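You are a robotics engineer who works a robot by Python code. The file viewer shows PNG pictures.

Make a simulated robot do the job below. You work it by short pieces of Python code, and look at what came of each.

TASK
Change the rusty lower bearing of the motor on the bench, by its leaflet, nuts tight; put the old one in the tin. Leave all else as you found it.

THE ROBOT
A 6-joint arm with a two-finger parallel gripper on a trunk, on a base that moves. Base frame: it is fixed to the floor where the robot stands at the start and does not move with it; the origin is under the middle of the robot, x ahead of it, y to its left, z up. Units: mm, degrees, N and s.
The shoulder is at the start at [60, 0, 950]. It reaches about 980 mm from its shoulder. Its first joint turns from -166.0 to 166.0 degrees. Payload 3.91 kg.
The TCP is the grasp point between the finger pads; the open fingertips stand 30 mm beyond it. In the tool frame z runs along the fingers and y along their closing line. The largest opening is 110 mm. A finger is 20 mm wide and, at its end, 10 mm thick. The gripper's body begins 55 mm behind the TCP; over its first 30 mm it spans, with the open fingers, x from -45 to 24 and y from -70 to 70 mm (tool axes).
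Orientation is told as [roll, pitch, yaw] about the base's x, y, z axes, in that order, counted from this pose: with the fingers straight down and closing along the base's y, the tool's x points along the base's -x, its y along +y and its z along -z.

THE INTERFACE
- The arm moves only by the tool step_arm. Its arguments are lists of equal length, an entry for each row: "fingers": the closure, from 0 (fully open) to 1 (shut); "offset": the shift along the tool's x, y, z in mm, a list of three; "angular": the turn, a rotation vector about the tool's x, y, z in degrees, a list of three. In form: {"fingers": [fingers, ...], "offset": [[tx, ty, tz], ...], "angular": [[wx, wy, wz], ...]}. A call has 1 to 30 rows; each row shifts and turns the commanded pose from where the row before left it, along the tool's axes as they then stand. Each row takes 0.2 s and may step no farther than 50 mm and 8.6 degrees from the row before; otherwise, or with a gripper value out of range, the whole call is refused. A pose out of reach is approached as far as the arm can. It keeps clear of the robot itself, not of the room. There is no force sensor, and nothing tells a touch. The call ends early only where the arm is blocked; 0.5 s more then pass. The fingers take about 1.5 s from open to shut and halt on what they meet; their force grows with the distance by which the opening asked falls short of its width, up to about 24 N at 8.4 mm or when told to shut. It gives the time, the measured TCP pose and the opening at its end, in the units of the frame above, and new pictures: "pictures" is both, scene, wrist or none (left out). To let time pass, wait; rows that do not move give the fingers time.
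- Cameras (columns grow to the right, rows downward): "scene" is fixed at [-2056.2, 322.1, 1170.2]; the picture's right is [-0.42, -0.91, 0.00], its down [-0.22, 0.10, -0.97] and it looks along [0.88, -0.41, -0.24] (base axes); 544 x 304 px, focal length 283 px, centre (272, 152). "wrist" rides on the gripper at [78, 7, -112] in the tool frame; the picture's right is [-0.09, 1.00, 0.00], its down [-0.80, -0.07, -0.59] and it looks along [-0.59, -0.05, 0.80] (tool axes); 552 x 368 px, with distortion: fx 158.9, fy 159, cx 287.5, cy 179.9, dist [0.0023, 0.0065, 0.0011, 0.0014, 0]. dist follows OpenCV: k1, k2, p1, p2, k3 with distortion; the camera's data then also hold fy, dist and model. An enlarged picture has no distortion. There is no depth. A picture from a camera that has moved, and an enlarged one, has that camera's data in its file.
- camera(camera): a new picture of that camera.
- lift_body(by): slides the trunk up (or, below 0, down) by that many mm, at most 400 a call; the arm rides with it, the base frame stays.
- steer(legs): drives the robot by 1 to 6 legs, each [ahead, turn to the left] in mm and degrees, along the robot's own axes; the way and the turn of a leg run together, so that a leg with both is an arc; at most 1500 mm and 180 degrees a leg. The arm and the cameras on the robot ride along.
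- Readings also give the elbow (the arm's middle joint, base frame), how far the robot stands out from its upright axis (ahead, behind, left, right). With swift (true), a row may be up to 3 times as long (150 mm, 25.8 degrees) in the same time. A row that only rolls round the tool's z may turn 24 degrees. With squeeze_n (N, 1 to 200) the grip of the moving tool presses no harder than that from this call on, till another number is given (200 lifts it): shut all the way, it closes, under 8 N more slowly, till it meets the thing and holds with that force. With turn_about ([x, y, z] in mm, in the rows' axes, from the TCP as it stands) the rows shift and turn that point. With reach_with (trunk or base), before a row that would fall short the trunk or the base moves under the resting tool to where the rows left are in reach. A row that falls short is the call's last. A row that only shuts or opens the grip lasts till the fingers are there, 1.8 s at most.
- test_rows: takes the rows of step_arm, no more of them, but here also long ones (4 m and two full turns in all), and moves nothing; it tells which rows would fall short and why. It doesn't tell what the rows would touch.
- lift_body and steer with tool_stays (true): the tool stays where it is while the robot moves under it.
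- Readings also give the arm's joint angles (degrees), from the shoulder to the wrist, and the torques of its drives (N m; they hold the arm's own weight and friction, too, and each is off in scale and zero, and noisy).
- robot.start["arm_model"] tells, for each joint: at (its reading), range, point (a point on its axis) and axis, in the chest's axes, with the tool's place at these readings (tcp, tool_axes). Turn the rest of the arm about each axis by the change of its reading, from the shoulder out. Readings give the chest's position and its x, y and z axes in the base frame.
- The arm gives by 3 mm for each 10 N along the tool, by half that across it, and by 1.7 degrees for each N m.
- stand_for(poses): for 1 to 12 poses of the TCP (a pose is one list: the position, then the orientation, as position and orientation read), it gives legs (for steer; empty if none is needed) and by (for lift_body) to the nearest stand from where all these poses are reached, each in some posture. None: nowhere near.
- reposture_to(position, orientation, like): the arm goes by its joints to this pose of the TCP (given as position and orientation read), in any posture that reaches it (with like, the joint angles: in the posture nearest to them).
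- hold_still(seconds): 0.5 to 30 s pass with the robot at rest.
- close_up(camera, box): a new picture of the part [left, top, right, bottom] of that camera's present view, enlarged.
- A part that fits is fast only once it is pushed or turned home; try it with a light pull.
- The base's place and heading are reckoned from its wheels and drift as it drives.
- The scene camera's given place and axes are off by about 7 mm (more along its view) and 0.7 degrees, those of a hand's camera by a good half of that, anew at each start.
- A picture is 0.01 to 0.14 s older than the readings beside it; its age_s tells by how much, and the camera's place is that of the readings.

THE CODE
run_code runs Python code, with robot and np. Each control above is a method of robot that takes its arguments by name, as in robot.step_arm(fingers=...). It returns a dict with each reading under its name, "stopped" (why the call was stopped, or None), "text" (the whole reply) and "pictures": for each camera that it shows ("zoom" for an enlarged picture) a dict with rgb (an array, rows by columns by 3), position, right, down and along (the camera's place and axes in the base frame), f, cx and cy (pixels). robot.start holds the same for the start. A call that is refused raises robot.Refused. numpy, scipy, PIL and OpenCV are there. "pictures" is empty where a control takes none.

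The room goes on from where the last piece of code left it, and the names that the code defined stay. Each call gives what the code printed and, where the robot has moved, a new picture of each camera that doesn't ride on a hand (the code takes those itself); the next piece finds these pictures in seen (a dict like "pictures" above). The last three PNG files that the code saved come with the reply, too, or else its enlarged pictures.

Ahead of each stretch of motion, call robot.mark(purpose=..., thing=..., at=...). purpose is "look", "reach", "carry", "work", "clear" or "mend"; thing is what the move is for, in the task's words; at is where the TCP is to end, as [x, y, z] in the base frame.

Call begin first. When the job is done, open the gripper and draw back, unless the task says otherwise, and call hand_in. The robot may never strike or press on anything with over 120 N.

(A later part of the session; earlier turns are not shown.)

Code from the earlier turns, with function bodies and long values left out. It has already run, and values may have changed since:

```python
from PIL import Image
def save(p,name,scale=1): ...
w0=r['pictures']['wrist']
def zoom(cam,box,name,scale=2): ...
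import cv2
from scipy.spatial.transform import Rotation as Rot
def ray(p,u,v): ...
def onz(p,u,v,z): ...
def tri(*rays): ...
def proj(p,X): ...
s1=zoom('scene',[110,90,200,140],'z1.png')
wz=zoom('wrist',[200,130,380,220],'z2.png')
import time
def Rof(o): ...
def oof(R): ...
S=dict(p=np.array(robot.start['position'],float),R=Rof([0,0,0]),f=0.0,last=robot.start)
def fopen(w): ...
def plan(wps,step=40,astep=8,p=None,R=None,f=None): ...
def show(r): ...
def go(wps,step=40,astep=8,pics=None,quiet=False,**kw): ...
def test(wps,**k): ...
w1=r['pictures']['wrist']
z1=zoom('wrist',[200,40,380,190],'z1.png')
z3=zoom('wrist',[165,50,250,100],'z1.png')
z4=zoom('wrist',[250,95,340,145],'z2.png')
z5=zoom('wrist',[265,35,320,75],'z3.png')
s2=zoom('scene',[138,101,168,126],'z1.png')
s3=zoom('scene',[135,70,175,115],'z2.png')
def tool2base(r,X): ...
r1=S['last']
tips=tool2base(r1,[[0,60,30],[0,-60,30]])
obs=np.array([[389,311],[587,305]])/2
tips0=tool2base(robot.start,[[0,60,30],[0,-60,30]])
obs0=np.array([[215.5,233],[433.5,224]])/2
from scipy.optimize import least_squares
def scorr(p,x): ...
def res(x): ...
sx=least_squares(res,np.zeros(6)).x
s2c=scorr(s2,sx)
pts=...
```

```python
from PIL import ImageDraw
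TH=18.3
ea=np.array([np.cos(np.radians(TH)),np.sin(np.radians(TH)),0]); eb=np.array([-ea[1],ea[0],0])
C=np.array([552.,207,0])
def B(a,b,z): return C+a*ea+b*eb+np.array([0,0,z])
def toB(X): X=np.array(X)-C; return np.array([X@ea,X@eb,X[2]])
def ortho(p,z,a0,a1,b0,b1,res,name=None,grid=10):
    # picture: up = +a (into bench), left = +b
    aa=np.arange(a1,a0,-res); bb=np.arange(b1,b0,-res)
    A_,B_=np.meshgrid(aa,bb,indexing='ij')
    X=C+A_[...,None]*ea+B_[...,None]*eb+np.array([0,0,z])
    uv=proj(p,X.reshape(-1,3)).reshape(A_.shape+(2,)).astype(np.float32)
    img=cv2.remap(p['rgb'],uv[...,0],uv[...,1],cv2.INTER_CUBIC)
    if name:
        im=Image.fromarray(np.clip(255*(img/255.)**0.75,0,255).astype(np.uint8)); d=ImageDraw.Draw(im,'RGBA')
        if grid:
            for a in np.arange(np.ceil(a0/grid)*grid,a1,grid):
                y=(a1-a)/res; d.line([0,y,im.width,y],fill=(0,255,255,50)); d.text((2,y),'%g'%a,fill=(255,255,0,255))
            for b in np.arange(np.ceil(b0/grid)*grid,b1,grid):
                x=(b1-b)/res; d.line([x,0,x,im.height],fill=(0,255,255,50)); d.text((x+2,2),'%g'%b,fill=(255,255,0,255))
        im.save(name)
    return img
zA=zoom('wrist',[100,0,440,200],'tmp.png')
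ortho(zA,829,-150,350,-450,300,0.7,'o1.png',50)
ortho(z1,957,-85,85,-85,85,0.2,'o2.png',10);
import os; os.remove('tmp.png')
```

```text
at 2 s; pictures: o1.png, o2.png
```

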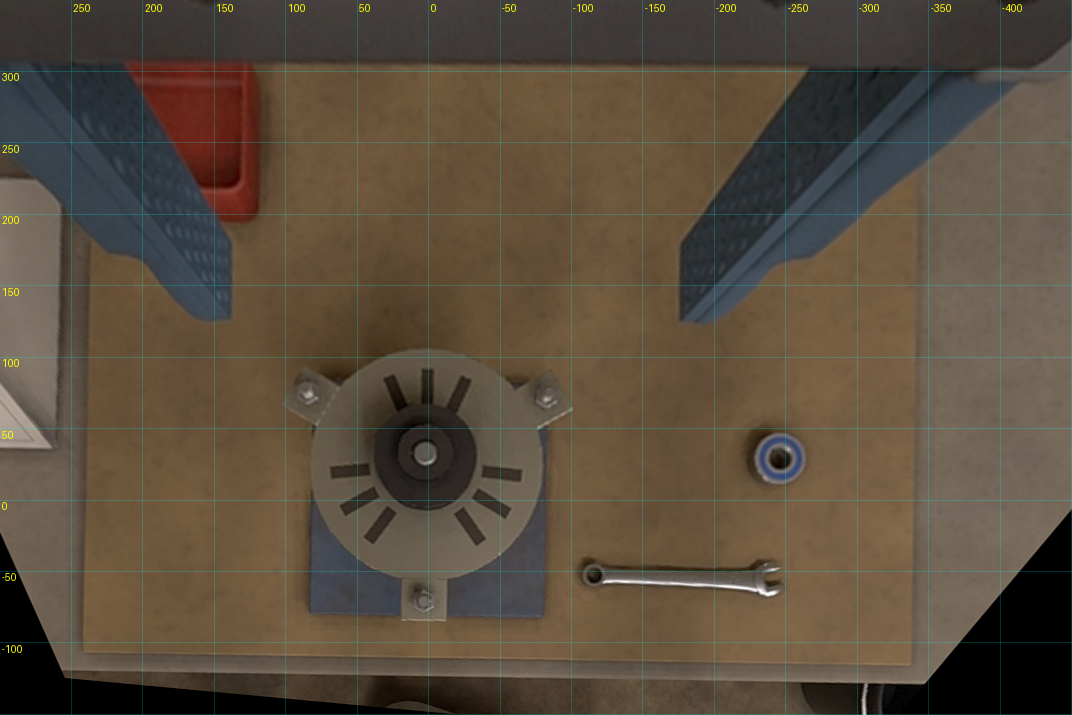

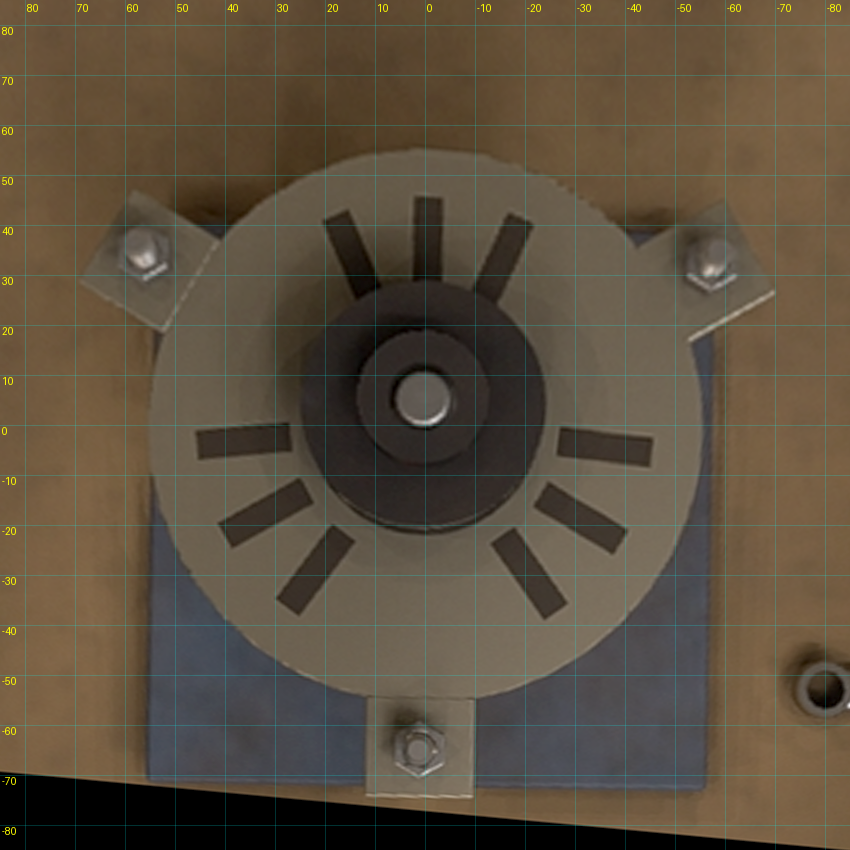

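```python
CAL=np.zeros(6)
def wc(p,x=None):
    x=CAL if x is None else x
    Rc=np.stack([p['right'],p['down'],p['along']],1); U,_,Vt=np.linalg.svd(Rc); Rc=U@Vt
    Rn=Rc@Rot.from_rotvec(x[:3],degrees=True).as_matrix(); q=dict(p)
    q['right'],q['down'],q['along']=Rn[:,0],Rn[:,1],Rn[:,2]; q['position']=np.array(p['position'])+Rc@x[3:6]
    return q
V={}
def shot(name,pts=None,mag=6,box=None,pad=6):
    """tiles of the wrist view, joined into one undistorted picture"""
    w=robot.camera(camera='wrist'); base=w['pictures']['wrist']
    if box is None:
        uv=proj(wc(base),np.array(pts)); box=[max(0,uv[:,0].min()-pad),max(0,uv[:,1].min()-pad),min(552,uv[:,0].max()+pad),min(368,uv[:,1].max()+pad)]
    tw,th=552/mag,368/mag
    nx=max(1,int(np.ceil((box[2]-box[0])/(tw-6)))); ny=max(1,int(np.ceil((box[3]-box[1])/(th-6))))
    xs=np.linspace(box[0],box[2]-tw,nx) if nx>1 else [(box[0]+box[2]-tw)/2]
    ys=np.linspace(box[1],box[3]-th,ny) if ny>1 else [(box[1]+box[3]-th)/2]
    f=158.9*mag; W=int((box[2]-box[0])*mag);H=int((box[3]-box[1])*mag)
    cx=(287.5-box[0])*mag; cy=(179.9-box[1])*mag
    acc=np.zeros((H,W,3));wt=np.zeros((H,W))
    uu,vv=np.meshgrid(np.arange(W),np.arange(H))
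    for y in ys:
        for x in xs:
            x0=int(np.clip(round(x),0,552-tw));y0=int(np.clip(round(y),0,368-th))
            t=robot.close_up(camera='wrist',box=[x0,y0,int(x0+tw),int(y0+th)])['pictures']['zoom']
            mu=((uu-cx)/f*t['f']+t['cx']).astype(np.float32); mv=((vv-cy)/f*t['f']+t['cy']).astype(np.float32)
            h_,w_=t['rgb'].shape[:2]
            k=np.clip(np.minimum(np.minimum(mu,w_-1-mu),np.minimum(mv,h_-1-mv)),0,15)
            acc+=cv2.remap(t['rgb'],mu,mv,cv2.INTER_CUBIC)*k[...,None]; wt+=k
    img=(acc/np.maximum(wt,1e-6)[...,None]).astype(np.uint8)
    p=dict(rgb=img,position=np.array(base['position']),right=np.array(base['right']),down=np.array(base['down']),along=np.array(base['along']),f=f,cx=cx,cy=cy,
           tcp=np.array(S['last']['position']),ori=np.array(S['last']['orientation']),opening=S['last']['opening'])
    V[name]=p; return p
def cube(c,r,dz=0): return [np.array(c)+np.array([i*r,j*r,k*dz]) for i in(-1,1) for j in(-1,1) for k in(-1,1)]
def gsave(p,name,scale=1,g=0.75):
    img=p['rgb'] if isinstance(p,dict) else p
    im=Image.fromarray(np.clip(255*(img/255.)**g,0,255).astype(np.uint8))
    if scale!=1: im=im.resize((int(im.width*scale),int(im.height*scale)),Image.LANCZOS)
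    im.save(name)
t0=time.time()
v=shot('A',box=[160,30,380,190]); print(time.time()-t0, v['rgb'].shape)
robot.mark(purpose='reach',thing='pulley of the motor',at=[552,207,1045])
r=go([([552,207,1045],[0,0,-42],fopen(75))],step=20)
v=shot('B',box=[170,20,420,195]); gsave(v,'w1.png',0.8)
```

```text
4.765966892242432 (960, 1320, 3)
t 4.5 pos [553.2, 205.3, 1044.6] ori [-0.2, 0.1, -42.0] open 74.9 stopped None | err [ 1.2 -1.7 -0.4] 
  q [-22.6, 19.6, 0.0, 86.3, 0.0, 74.5, 64.5] tq [-0.09, -17.68, -0.01, -10.27, -0.11, 0.06, 0.04]
at 4 s; pictures: scene, w1.png
```

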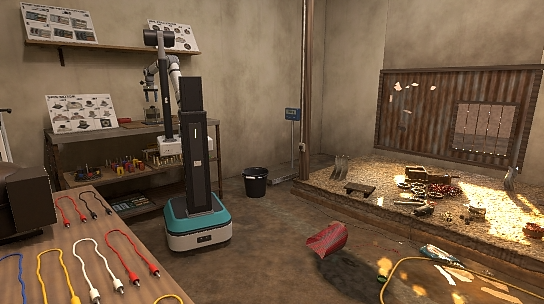

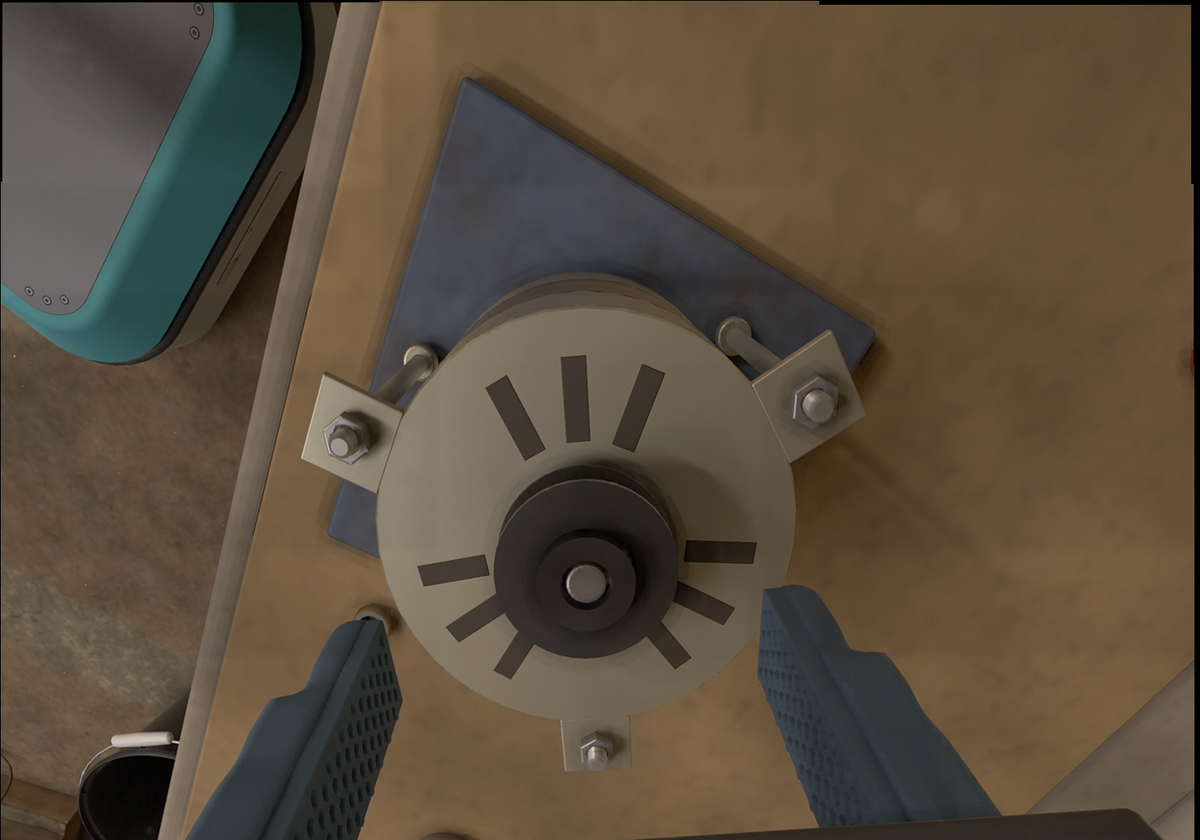

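```python
def crop(p,u,v,r,s,g=0.6,marks=None):
    u=int(u);v=int(v)
    a=cv2.getRectSubPix(p['rgb'],(2*r,2*r),(u-0.5,v-0.5))
    im=Image.fromarray(np.clip(255*(a/255.)**g,0,255).astype(np.uint8)).resize((2*r*s,2*r*s),Image.BICUBIC)
    d=ImageDraw.Draw(im,'RGBA')
    st=20 if r>40 else 10
    for x in range((u-r)//st*st+st,u+r,st): d.line([(x-u+r+.5)*s,0,(x-u+r+.5)*s,8],fill='yellow'); d.text(((x-u+r+.5)*s+2,8),str(x),fill='yellow')
    for y in range((v-r)//st*st+st,v+r,st): d.line([0,(y-v+r+.5)*s,8,(y-v+r+.5)*s],fill='yellow'); d.text((10,(y-v+r+.5)*s-5),str(y),fill='yellow')
    if marks is not None:
        for x,y in marks:
            X=(x-u+r+.5)*s;Y=(y-v+r+.5)*s; d.line([X-5,Y,X+5,Y],fill='red'); d.line([X,Y-5,X,Y+5],fill='red')
    return im
def sheet(ims,name,nc=2):
    w,h=ims[0].size; nr=(len(ims)+nc-1)//nc; S_=Image.new('RGB',(w*nc,h*nr))
    for i,m in enumerate(ims): S_.paste(m,(i%nc*w,i//nc*h))
    S_.save(name)
def t2b(p,X): return p['tcp']+np.atleast_2d(X)@Rof(p['ori']).T
ims=[]
for n in 'AB':
    p=V[n]; o=p['opening']/2
    for sg in(-1,1):
        uv=proj(p,t2b(p,[[10,sg*o,30],[-10,sg*o,30]])); print(n,sg,uv.tolist())
        ims.append(crop(p,uv[:,0].mean()+sg*15,uv[:,1].mean()-15,90,3,marks=uv))
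sheet(ims,'c1.png')
```

```text
A -1 [[434.2969626180183, 738.4862712782422], [467.2329948942452, 840.0799049368691]]
A 1 [[1109.7107679947849, 684.4584319007795], [1094.9007614867535, 793.5478046998084]]
B -1 [[466.1304355031874, 794.9695506743057], [492.75588584701245, 897.7103028772676]]
B 1 [[927.6514390154215, 758.1320241723155], [921.6556359136011, 865.9127463484542]]
at 4 s; pictures: c1.png
```

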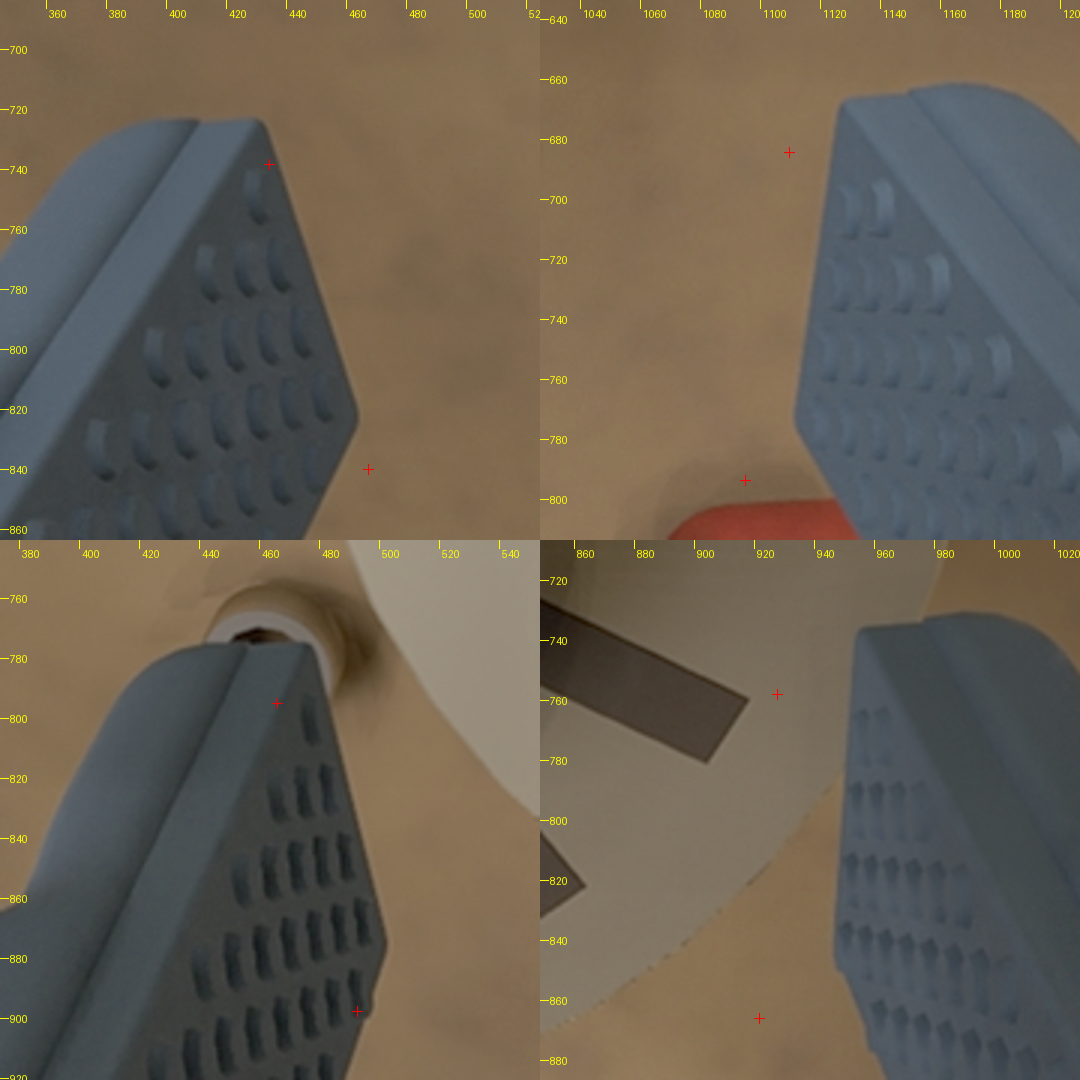

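```python
np.set_printoptions(precision=2,suppress=True)
for n in 'AB':
    p=V[n]; R=Rof(p['ori']); print(n,R.T@(p['position']-p['tcp']),(R.T@p['right']).round(4).tolist(),(R.T@p['down']).round(4).tolist(),(R.T@p['along']).round(4).tolist())
p=w0; R=Rof(robot.start['orientation']); print(R.T@(p['position']-np.array(robot.start['position'])),(R.T@p['right']).round(4).tolist(),(R.T@p['along']).round(4).tolist())
w=robot.camera(camera='wrist'); print(w['text']); print(w.keys()); print(w['pictures']['wrist']['position'],V['B']['position'],w1['position'],V['A']['position'])
```

```text
A [  77.05    5.9  -112.3 ] [-0.087, 0.9962, 0.0011] [-0.8015, -0.0694, -0.5939] [-0.5916, -0.0525, 0.8045]
B [  77.17    7.54 -111.59] [-0.0863, 0.9963, -0.0004] [-0.8023, -0.0697, -0.5928] [-0.5905, -0.0509, 0.8054]
[  76.7     5.23 -111.83] [-0.091, 0.9958, 0.0005] [-0.5911, -0.0543, 0.8048]
taken
dict_keys(['stopped', 'text', 'taken', 'pictures'])
[ 501.3  262.7 1156.3] [ 501.3  262.7 1156.3] [ 501.9  185.8 1229.3] [ 501.9  185.8 1229.3]
at 4 s; pictures: none, as the robot has not moved
```

```python
Mr=np.array([[-0.0875,0.9962,0],[-0.802,-0.0703,-0.5932],[-0.591,-0.0519,0.805]]).T
U,_,Vt=np.linalg.svd(Mr);Mr=U@Vt; Mp=np.array([78.,7,-112])
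def camtool(p):   # tool pose implied by the camera data
    Rc=np.stack([p['right'],p['down'],p['along']],1);U,_,Vt=np.linalg.svd(Rc);Rc=U@Vt
    R=Rc@Mr.T; return np.array(p['position'])-R@Mp,R
def toolcam(p,x=None):  # the camera in the tool frame
    q=dict(p); q['position']=Mp; q['right'],q['down'],q['along']=Mr.T; return wc(q,x)
FO=[('A',-1,[(431.5,722.5),(464.8,822.5)]),('A',1,[(1126.5,666.5),(1111,773.5)]),('B',-1,[(477,774),(503.3,875.5)]),('B',1,[(954,736),(946.3,845)])]
def fres(x,pad=0,hw=10):
    out=[]
    for n,sg,uv in FO:
        p=V[n];o=p['opening']/2+pad
        out.append((proj(toolcam(p,x),[[hw,sg*o,30],[-hw,sg*o,30]])-np.array(uv)).ravel())
    return np.concatenate(out)
s=least_squares(lambda x:np.r_[fres(x[:6],x[6],10+x[7]),x[:3]/0.4,x[3:6]/4,x[6]/0.5,x[7]/0.3],np.zeros(8)); print(s.x, fres(s.x[:6],s.x[6],10+s.x[7]))
CAL=s.x[:6].copy()
for n in 'AB':
    print(n,camtool(V[n])[0],oof(camtool(V[n])[1]),V[n]['tcp'])
print(camtool(w0)[0],robot.start['position'])
a=ortho(wc(V['A']),957,-85,85,-85,85,0.2,'o1.png',10);b=ortho(wc(V['B']),957,-85,85,-85,85,0.2,'o2.png',10)
```

```text
[-0.23 -0.15 -0.11 -1.71  2.99  3.23  0.57 -0.35] [ 0.3  -0.15 -0.34  0.62  0.32  0.11 -0.04  1.69  0.5  -0.13 -0.29  0.31
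 -0.25 -0.33 -0.27 -2.03]
A [ 578.36  203.19 1117.37] [-0.06 -0.05 18.03] [ 577.  204. 1117.]
B [ 554.23  205.29 1044.14] [ -0.17   0.13 -41.94] [ 553.2  205.3 1044.6]
[ 280.72  324.61 1013.47] [279.4, 326.7, 1013.6]
at 4 s; pictures: o1.png, o2.png
```

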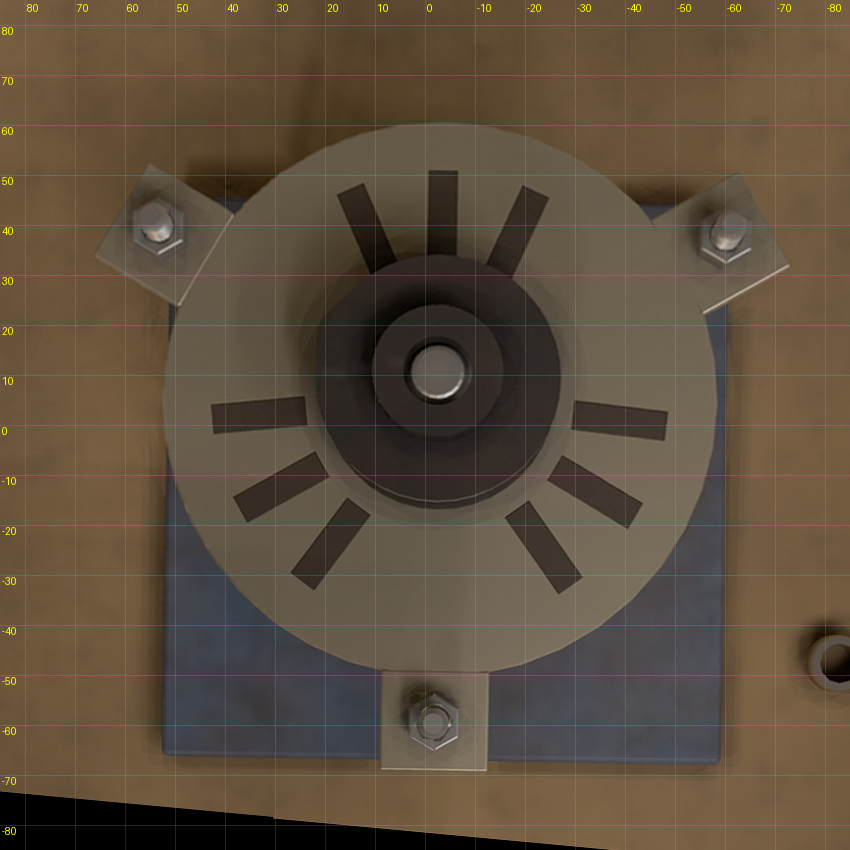

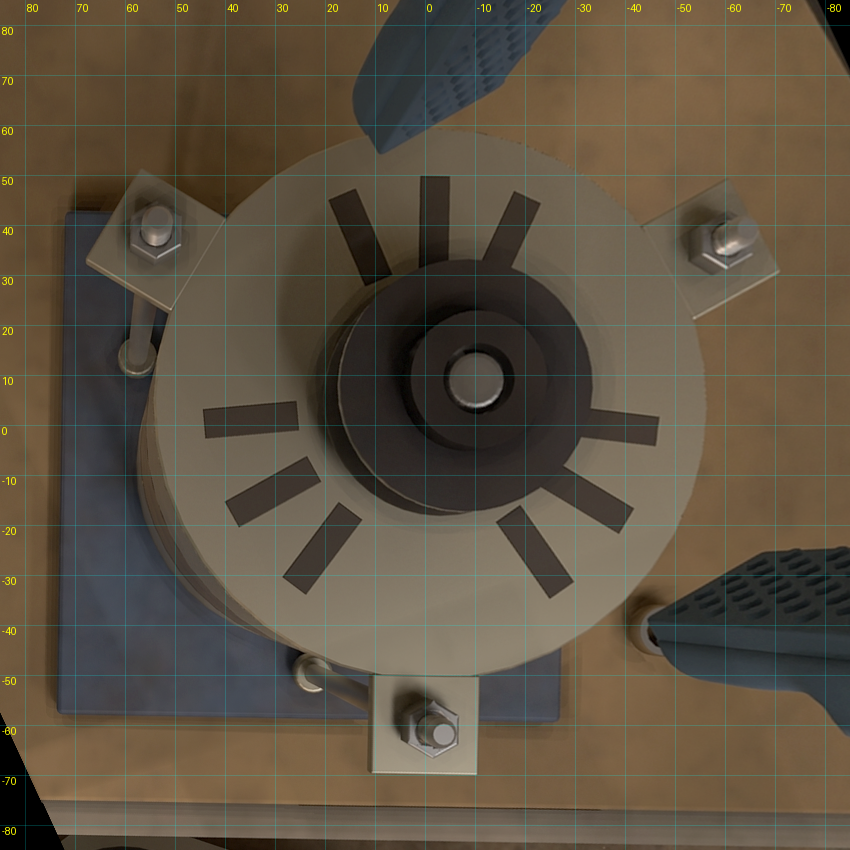

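```python
from scipy.ndimage import map_coordinates, gaussian_filter1d
def gray(p):
    if 'g' not in p: p['g']=cv2.GaussianBlur(p['rgb'].astype(np.float32).mean(2),(0,0),0.8)
    return p['g']
def edge(p,q,X,N,span=1.2,sign=1,minc=6):
    """p raw view, q corrected camera; X points, N normals (3D); returns pixel of strongest edge (sign: + brighter along N)"""
    t=np.linspace(-span,span,int(span/0.04)*2+1); g=gray(p); out=[];ok=[]
    P=(X[:,None,:]+t[None,:,None]*N[:,None,:]); uv=proj(q,P.reshape(-1,3)).reshape(len(X),len(t),2)
    I=map_coordinates(g,[uv[...,1],uv[...,0]],order=3 if 0 else 1,mode='constant',cval=np.nan)
    D=gaussian_filter1d(I,3,axis=1,order=1,mode='nearest'); D=D*sign if sign else np.abs(D)
    for i in range(len(X)):
        if np.isnan(D[i]).any(): out.append(uv[i,0]);ok.append(False);continue
        k=int(np.argmax(D[i])); lo,hi=max(0,k-8),min(len(t)-1,k+8)
        w=np.clip(D[i,lo:hi+1]-0.5*D[i,k],0,None)+1e-9; kk=(w*np.arange(lo,hi+1)).sum()/w.sum()
        out.append([np.interp(kk,np.arange(len(t)),uv[i,:,0]),np.interp(kk,np.arange(len(t)),uv[i,:,1])])
        ok.append(2<k<len(t)-3 and abs(I[i,hi]-I[i,lo])>minc)
    return np.array(out),np.array(ok)
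def backz(q,uv,z):
    uv=np.atleast_2d(uv); d=q['along']+np.outer((uv[:,0]-q['cx'])/q['f'],q['right'])+np.outer((uv[:,1]-q['cy'])/q['f'],q['down'])
    return q['position']+d*((z-q['position'][2])/d[:,2])[:,None]
# cover model m: cx,cy,z,theta(deg),r2,halfwidth,spacing
def slotpts(m):
    X=[];N=[]
    for k in range(3):
        for j in(-1,0,1):
            a=np.radians(m[3]+120*k+m[6]*j); e=np.array([np.cos(a),np.sin(a),0]); n=np.array([-e[1],e[0],0]); c=np.array(m[:3])
            for s_ in(-1.5,0,1.5): X.append(c+e*m[4]+n*s_);N.append(e)
            for r_ in(36,39,42,44):
                for sg in(-1,1): X.append(c+e*r_+n*sg*m[5]);N.append(n*sg)
    return np.array(X),np.array(N)
def fitcover(p,m,free=(0,1,2,3),spans=(2.5,1.0,0.6)):
    q=wc(p); m=np.array(m,float); free=list(free)
    for sp in spans:
        X,N=slotpts(m); uv,ok=edge(p,q,X,N,sp,1)
        def rs(x):
            mm=m.copy();mm[free]=x; X,N=slotpts(mm); return ((backz(q,uv,mm[2])-X)*N).sum(1)[ok]
        s=least_squares(rs,m[free],loss='soft_l1',f_scale=0.1); m[free]=s.x
    r_=np.zeros(len(ok)); r_[ok]=rs(s.x); ok=ok&(np.abs(r_)<0.25)
    return m,uv,ok,np.std(r_[ok])
mA,uvA,okA,e=fitcover(V['A'],[*B(5.5,-3,957),17.4,45.5,2.9,24],free=(0,1,3,4,5,6)); print(mA,okA.sum(),e)
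mB,uvB,okB,e=fitcover(V['B'],[*B(4.3,-1.2,957),17.4,45.5,2.9,24],free=(0,1,3,4,5,6)); print(mB,okB.sum(),e)
ims=[]
for n in 'AB':
    q=wc(V[n])
    for ab in[(-80,80),(-80,-80),(80,80)]:
        th=np.radians(17.4); X=np.array([mA[0]+ab[0]*np.cos(th)-ab[1]*np.sin(th),mA[1]+ab[0]*np.sin(th)+ab[1]*np.cos(th),839])
        uv=proj(q,X); ims.append(crop(V[n],*uv[0],40,4,marks=uv))
sheet(ims,'c1.png',3)
```

```text
[557.94 205.99 957.    17.38  45.71   2.99  24.  ] 99 0.02452556408819863
[556.46 207.28 957.    17.32  45.62   3.    24.01] 99 0.01825375893059423
at 4 s; pictures: c1.png
```

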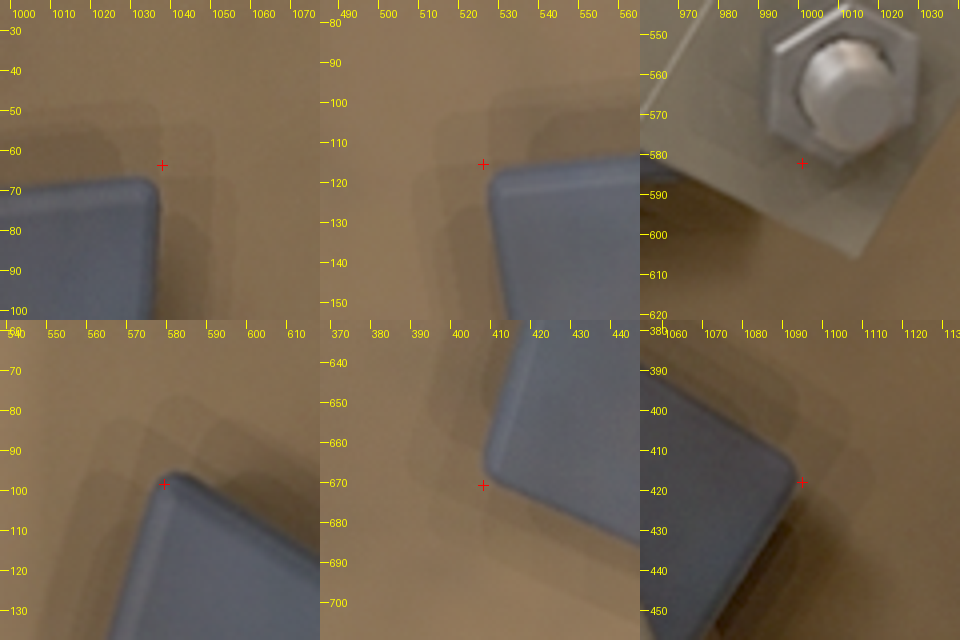

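```python
OBS={'A':(uvA,okA),'B':(uvB,okB)}
def dev(p,d):
    t,R=camtool(p); Rm=Rot.from_rotvec(d[:3],degrees=True).as_matrix(); q={k:p[k] for k in('f','cx','cy')}
    for k in('right','down','along'): q[k]=Rm@p[k]
    q['position']=t+Rm@(p['position']-t)+d[3:6]; return q
def bundle(sp=0.6,sa=0.06):
    names=list(OBS)
    def rs(x):
        cal=x[:6]; m=[x[8],x[9],x[10],x[11],45.65,3.0,24]; X,N=slotpts(m); out=[fres(cal,x[6],10+x[7])/0.8,cal[:3]/0.45,cal[3:]/4,[x[6]/0.5,x[7]/0.3]]
        for i,n in enumerate(names):
            d=x[12+6*i:18+6*i]; q=wc(dev(V[n],d),cal); uv,ok=OBS[n]
            out+=[((backz(q,uv,m[2])-X)*N).sum(1)[ok]/0.04,d[:3]/sa,d[3:]/sp]
        return np.concatenate(out)
    s=least_squares(rs,np.r_[CAL,0,0,557,206.5,957,17.35,np.zeros(6*len(names))])
    sd=np.sqrt(np.diag(np.linalg.inv(s.jac.T@s.jac)))
    print('cal',s.x[:6],'+-',sd[:6],'pad',s.x[6:8],'\ncover',s.x[8:12],'+-',sd[8:12],'cost',s.cost)
    for i,n in enumerate(names): print(n,s.x[12+6*i:18+6*i])
    return s.x
x=bundle(); CAL=x[:6].copy(); print(fres(CAL,x[6],10+x[7]))
s4=zoom('scene',[138,92,168,122],'z1.png')
```

```text
cal [-0.13 -0.04 -0.09 -2.05  3.25  3.36] +- [0.05 0.07 0.05 0.21 0.19 0.68] pad [ 0.54 -0.37] 
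cover [557.02 206.83 957.    17.39] +- [0.5  0.44 0.74 0.08] cost 37.82580282297092
A [ 0.1   0.01 -0.02 -0.6   0.42 -0.29]
B [-0.05  0.07  0.02  0.6  -0.42  0.29]
[ 0.24 -0.13 -0.55  0.67  0.28  0.12 -0.09  1.58  0.62 -0.13 -0.32  0.33
 -0.2  -0.32 -0.27 -2.12]
at 4 s; pictures: z1.png
```

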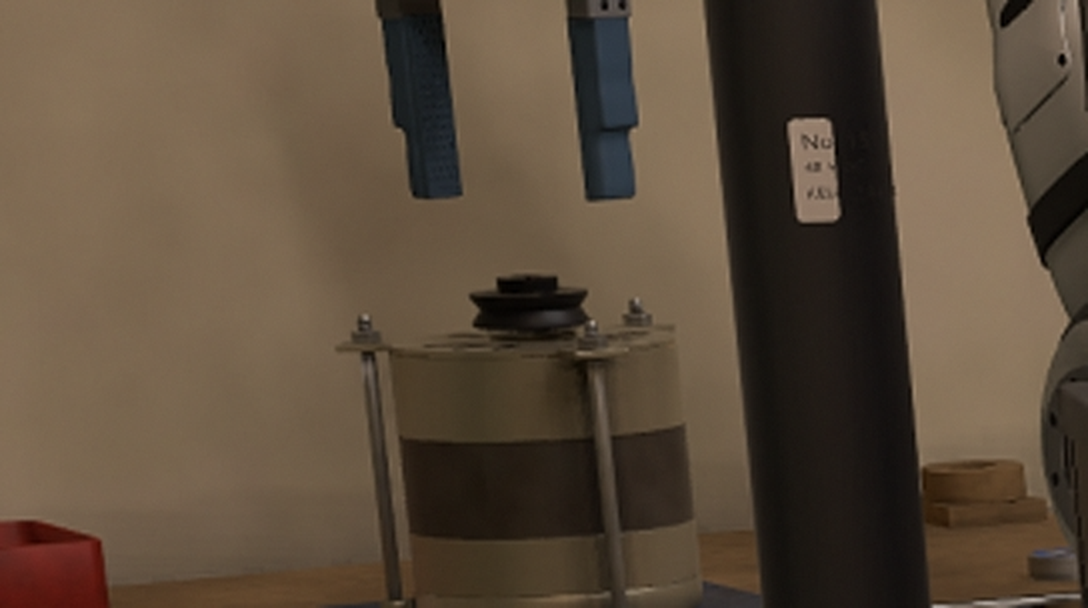

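```python
TH=17.39; C=np.array([557.0,206.8,0]); ea=np.array([np.cos(np.radians(TH)),np.sin(np.radians(TH)),0]); eb=np.array([-ea[1],ea[0],0])
MC=[557.0,206.8,957.0,TH,45.65,3.0,24]
def applydev(p,d):
    q=dev(p,d); q2=dict(p); q2.update(q); return q2
def locate(p,m=None,spans=(2.5,1.0,0.6),verbose=True):
    m=MC if m is None else m
    X,N=slotpts(m); d=np.zeros(6); raw=p.get('raw',p)
    for sp in spans:
        uv,ok=edge(raw,wc(dev(raw,d)),X,N,sp,1)
        def rs(d): return np.r_[((backz(wc(dev(raw,d)),uv,m[2])-X)*N).sum(1)[ok]/0.05,d[:3]/0.08,d[3:]/0.8]
        s=least_squares(rs,d,loss='soft_l1',f_scale=2); d=s.x
    r_=np.full(len(ok),9.); r_[ok]=rs(d)[:ok.sum()]*0.05; ok=np.abs(r_)<0.15
    q=applydev(raw,d); q['raw']=raw; q['obs']=(uv,ok); t,R=camtool(q)
    if verbose: print('located: n',ok.sum(),'rms %.3f'%np.std(r_[ok]),'dev',d,'tcp',t,'B',toB(t),'ori',oof(R))
    return q
def sync(q): S['p']=camtool(q)[0].copy()
qA=locate(V['A']); qB=locate(V['B']); sync(qB)
robot.mark(purpose='reach',thing='pulley of the motor',at=[557,206.8,993.5])
r=go([(B(0,0,1012),None,fopen(60),20),(B(0,0,993.5),None,fopen(56),10)])
v=shot('C',box=[170,20,420,195]); qC=locate(v); gsave(v,'w1.png',0.8)
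s4=zoom('scene',[138,96,168,122],'z1.png')
```

```text
located: n 99 rms 0.020 dev [ 0.12  0.02 -0.02 -0.6   0.34 -0.29] tcp [ 577.76  203.53 1117.08] B [  18.83   -9.33 1117.08] ori [ 0.06 -0.07 18.01]
located: n 99 rms 0.015 dev [-0.05  0.08  0.02  0.58 -0.45  0.29] tcp [ 554.81  204.83 1044.44] B [  -2.67   -1.22 1044.44] ori [ -0.26   0.16 -41.91]
t 6.3 pos [556.0, 209.6, 994.6] ori [-0.3, 0.1, -42.0] open 55.8 stopped None | err [-1.   2.8  1.1] 
  q [-22.8, 21.7, 0.0, 91.1, 0.0, 67.5, 64.8] tq [-0.72, -18.67, -0.03, -9.91, -0.14, -0.02, 0.13]
located: n 61 rms 0.025 dev [-0.04  0.04  0.03  0.35  0.58  0.81] tcp [556.87 207.89 993.54] B [  0.2    1.08 993.54] ori [ -0.32   0.08 -41.97]
at 6 s; pictures: scene, w1.png, z1.png
```

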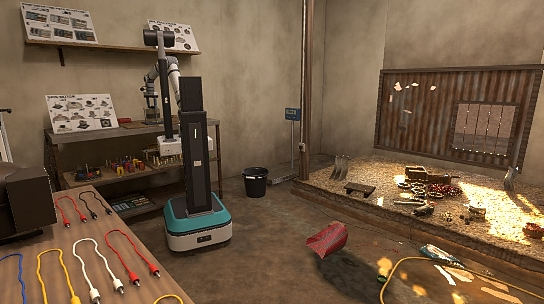

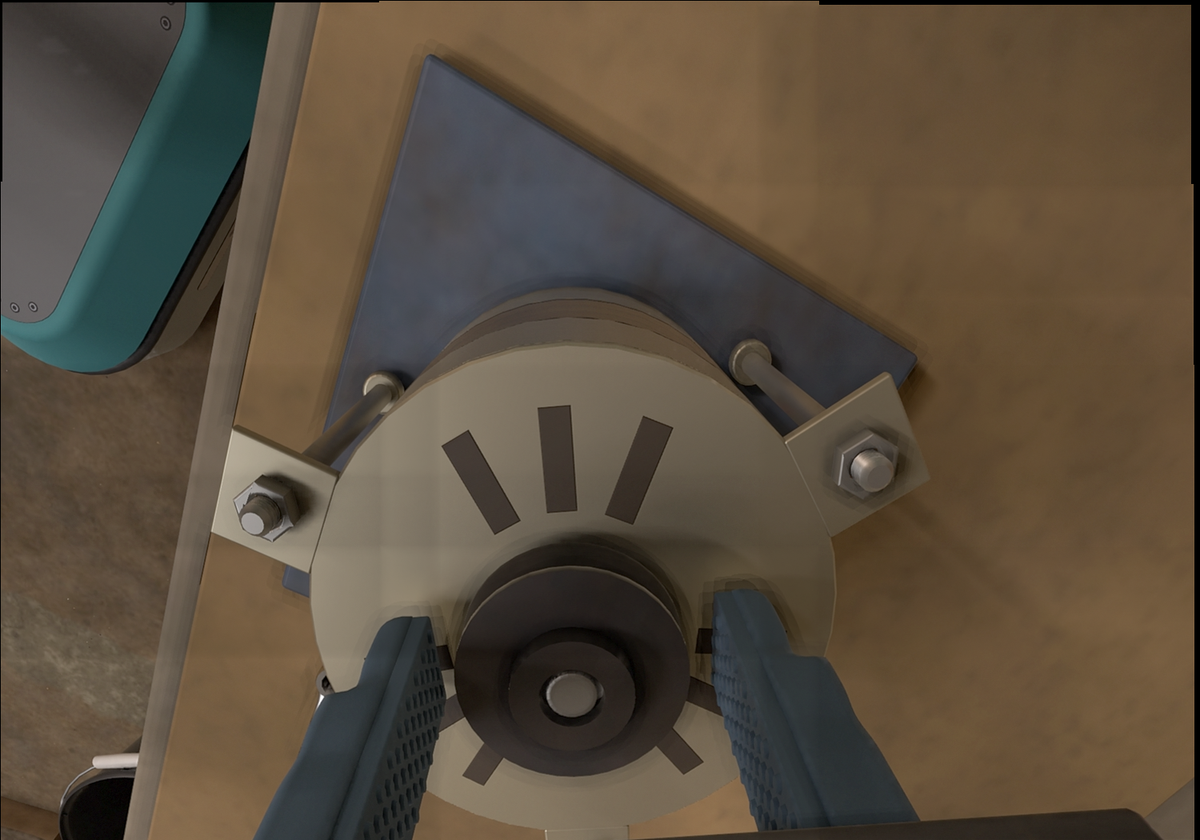

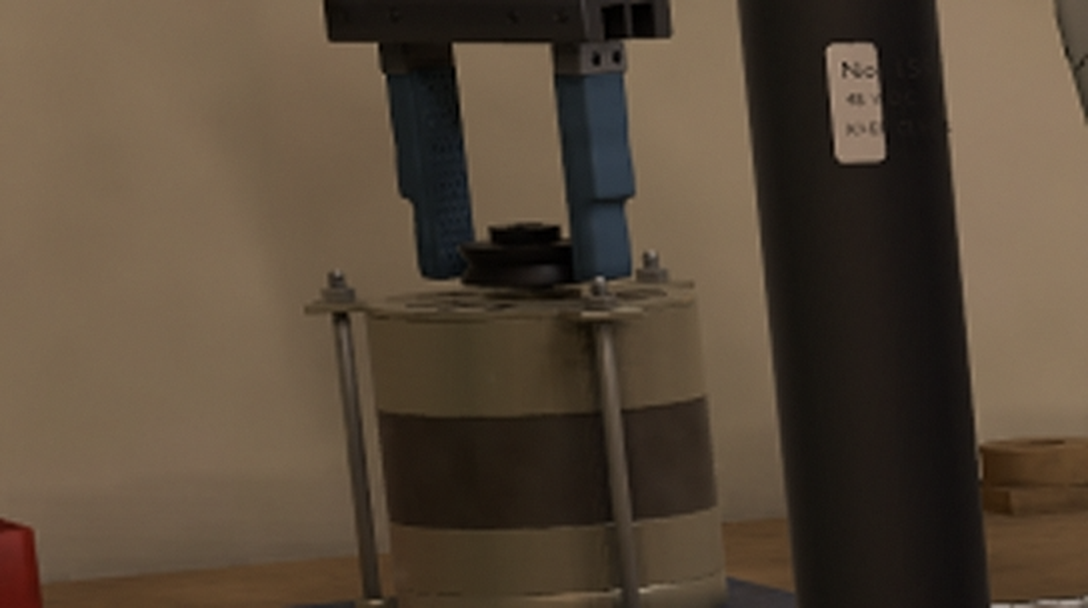

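```python
def circ(c,r,a0=0,a1=360,n=48):
    a=np.radians(np.linspace(a0,a1,n,endpoint=False)); N=np.stack([np.cos(a),np.sin(a),0*a],1); return np.array(c)+r*N,N
def fitcirc(qs,c,r,sign=0,spans=(1.5,0.8,0.5),free=(0,1,2,3),arcs=None,minc=3,n=60,verbose=True):
    m=np.r_[c,r].astype(float); free=list(free)
    for sp in spans:
        obs=[]
        for i,q in enumerate(qs):
            a0,a1=(0,360) if arcs is None else arcs[i]
            X,N=circ(m[:3],m[3],a0,a1,n); uv,ok=edge(q,wc(q),X,N,sp,sign,minc); obs.append(uv[ok])
        def rs(x):
            mm=m.copy();mm[free]=x
            return np.concatenate([np.linalg.norm((backz(wc(q),uv,mm[2])-mm[:3])[:,:2],axis=1)-mm[3] for q,uv in zip(qs,obs)])
        s=least_squares(rs,m[free],loss='cauchy',f_scale=0.1); m[free]=s.x
    r_=rs(s.x)
    if verbose: print('circle',m,'B',toB(m[:3]),'inl',(abs(r_)<0.15).sum(),'/',len(r_))
    return m
def over(q,curves,name=None,r=None,s=2,g=0.6,center=None):
    P=[proj(wc(q),np.array(c)) for c in curves]; al=np.concatenate(P)
    u,v=(al.min(0)+al.max(0))/2 if center is None else proj(wc(q),center)[0]
    if r is None: r=int((al.max(0)-al.min(0)).max()/2+25)
    im=crop(q,u,v,r,s,g); d=ImageDraw.Draw(im); u=int(u);v=int(v)
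    for p_,col in zip(P,['red','lime','cyan','magenta','yellow','orange']*9):
        for x,y in p_:
            X=(x-u+r+.5)*s;Y=(y-v+r+.5)*s; d.ellipse([X-1,Y-1,X+1,Y+1],fill=col)
    if name: im.save(name)
    return im
Q=[qA,qB,qC]
m1=fitcirc(Q,B(0,0,976),22.5,0); m2=fitcirc(Q,B(0,0,982),12,0); m3=fitcirc(Q,B(0,0,980),5,-1)
sheet([over(q,[circ(m[:3],m[3])[0] for m in(m1,m2,m3)],r=180,s=2) for q in (qB,qC)],'c1.png')
ims=[]
for k,a in enumerate((180,60,-60)):
    c=B(64.5*np.cos(np.radians(a)),64.5*np.sin(np.radians(a)),962)
    for q in Q: ims.append(crop(q,*proj(wc(q),c)[0],60,3,marks=proj(wc(q),[c,c+[0,0,-5],c+[0,0,6]])))
sheet(ims,'c2.png',3)
```

```text
circle [556.88 206.83 975.98  23.02] B [ -0.1    0.06 975.98] inl 116 / 163
circle [557.05 206.7  982.13  11.91] B [  0.01  -0.11 982.13] inl 153 / 159
circle [557.03 206.68 980.91   4.8 ] B [ -0.    -0.12 980.91] inl 180 / 180
at 6 s; pictures: c1.png, c2.png
```

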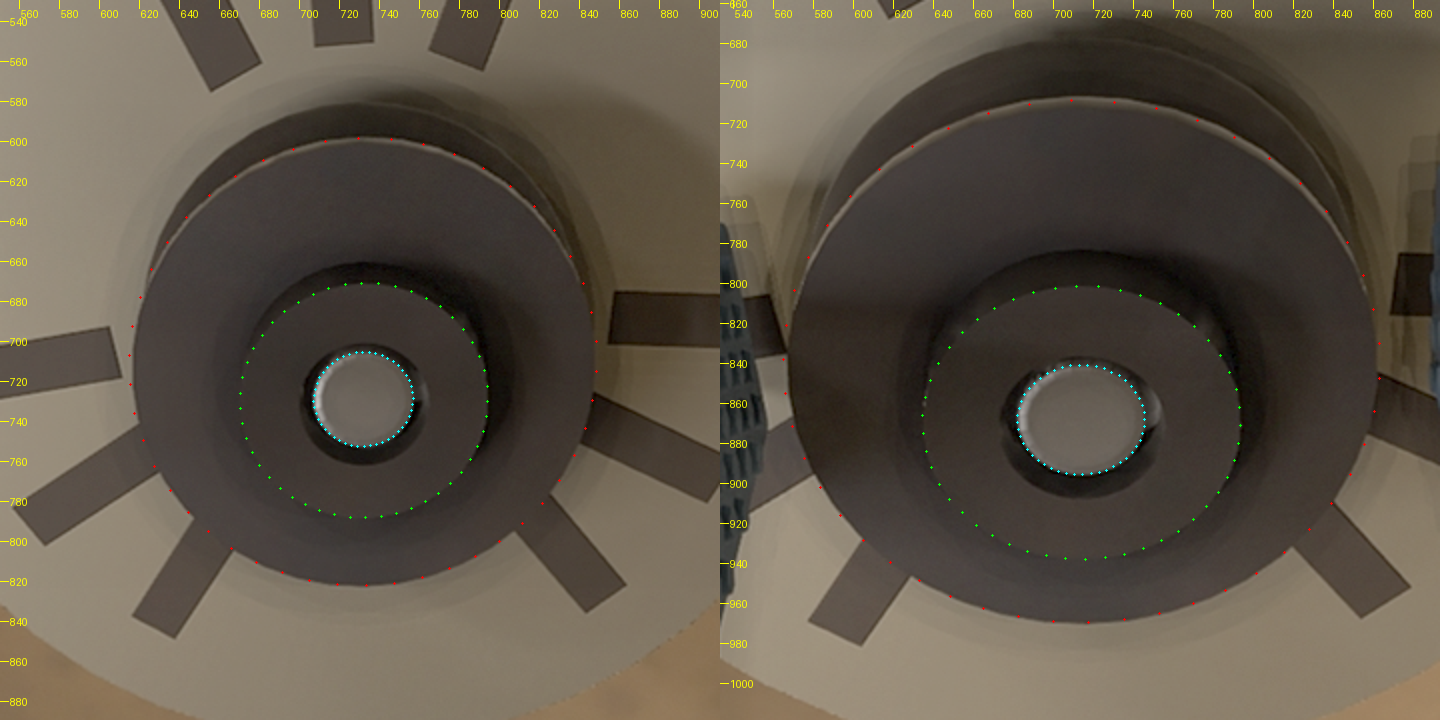

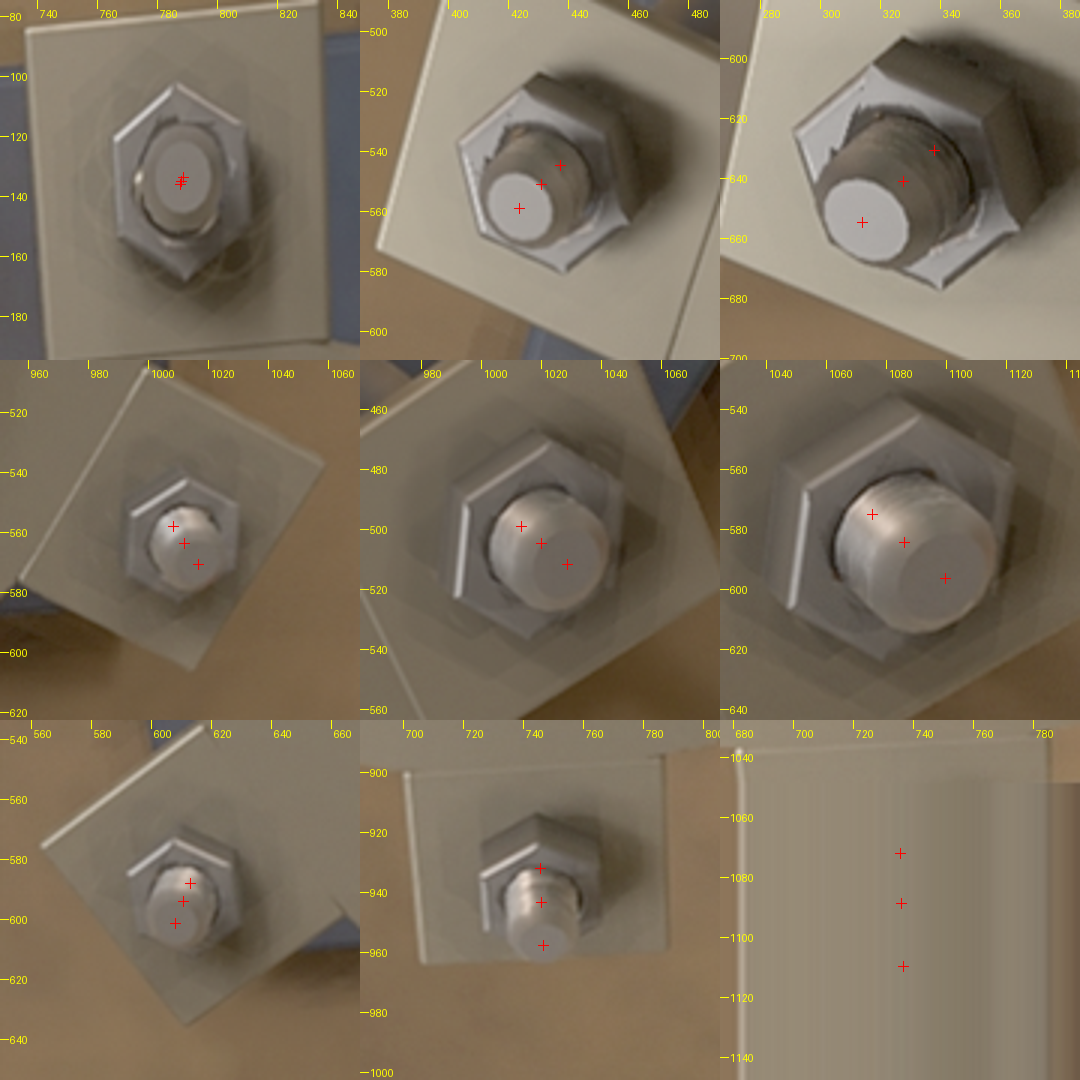

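```python
sync(qC)
robot.mark(purpose='work',thing='pulley',at=[557,206.8,1020])
r=go([(B(0,0,992),None,fopen(50)),(None,None,1.0)])
r=go([(B(0,0,1002),None,None,2.5),(B(0,0,1022),None,None,7)])
v=shot('D',box=[170,20,420,195]); gsave(v,'w1.png',0.8); qD=locate(v)
s4=zoom('scene',[138,96,168,122],'z1.png')
```

```text
t 7.6 pos [555.4, 207.6, 992.0] ori [-0.1, 0.1, -42.0] open 45.2 stopped None | err [-1.6  0.8  0. ] 
  q [-22.6, 21.6, 0.0, 91.5, 0.2, 67.1, 64.5] tq [-0.86, -17.84, -0.07, -9.55, -0.19, -0.09, 0.12]
t 9.5 pos [554.6, 206.9, 1022.6] ori [-0.1, 0.1, -42.0] open 45.2 stopped None | err [-2.4  0.1  0.6] 
  q [-22.6, 20.4, 0.0, 88.5, 0.2, 71.3, 64.5] tq [-0.58, -17.78, -0.13, -10.19, -0.08, 0.05, 0.06]
located: n 50 rms 0.015 dev [-0.07  0.06  0.03 -0.21 -0.3   1.24] tcp [ 556.46  206.48 1022.7 ] B [  -0.61   -0.14 1022.7 ] ori [ -0.13   0.18 -41.97]
at 9 s; pictures: scene, w1.png, z1.png
```

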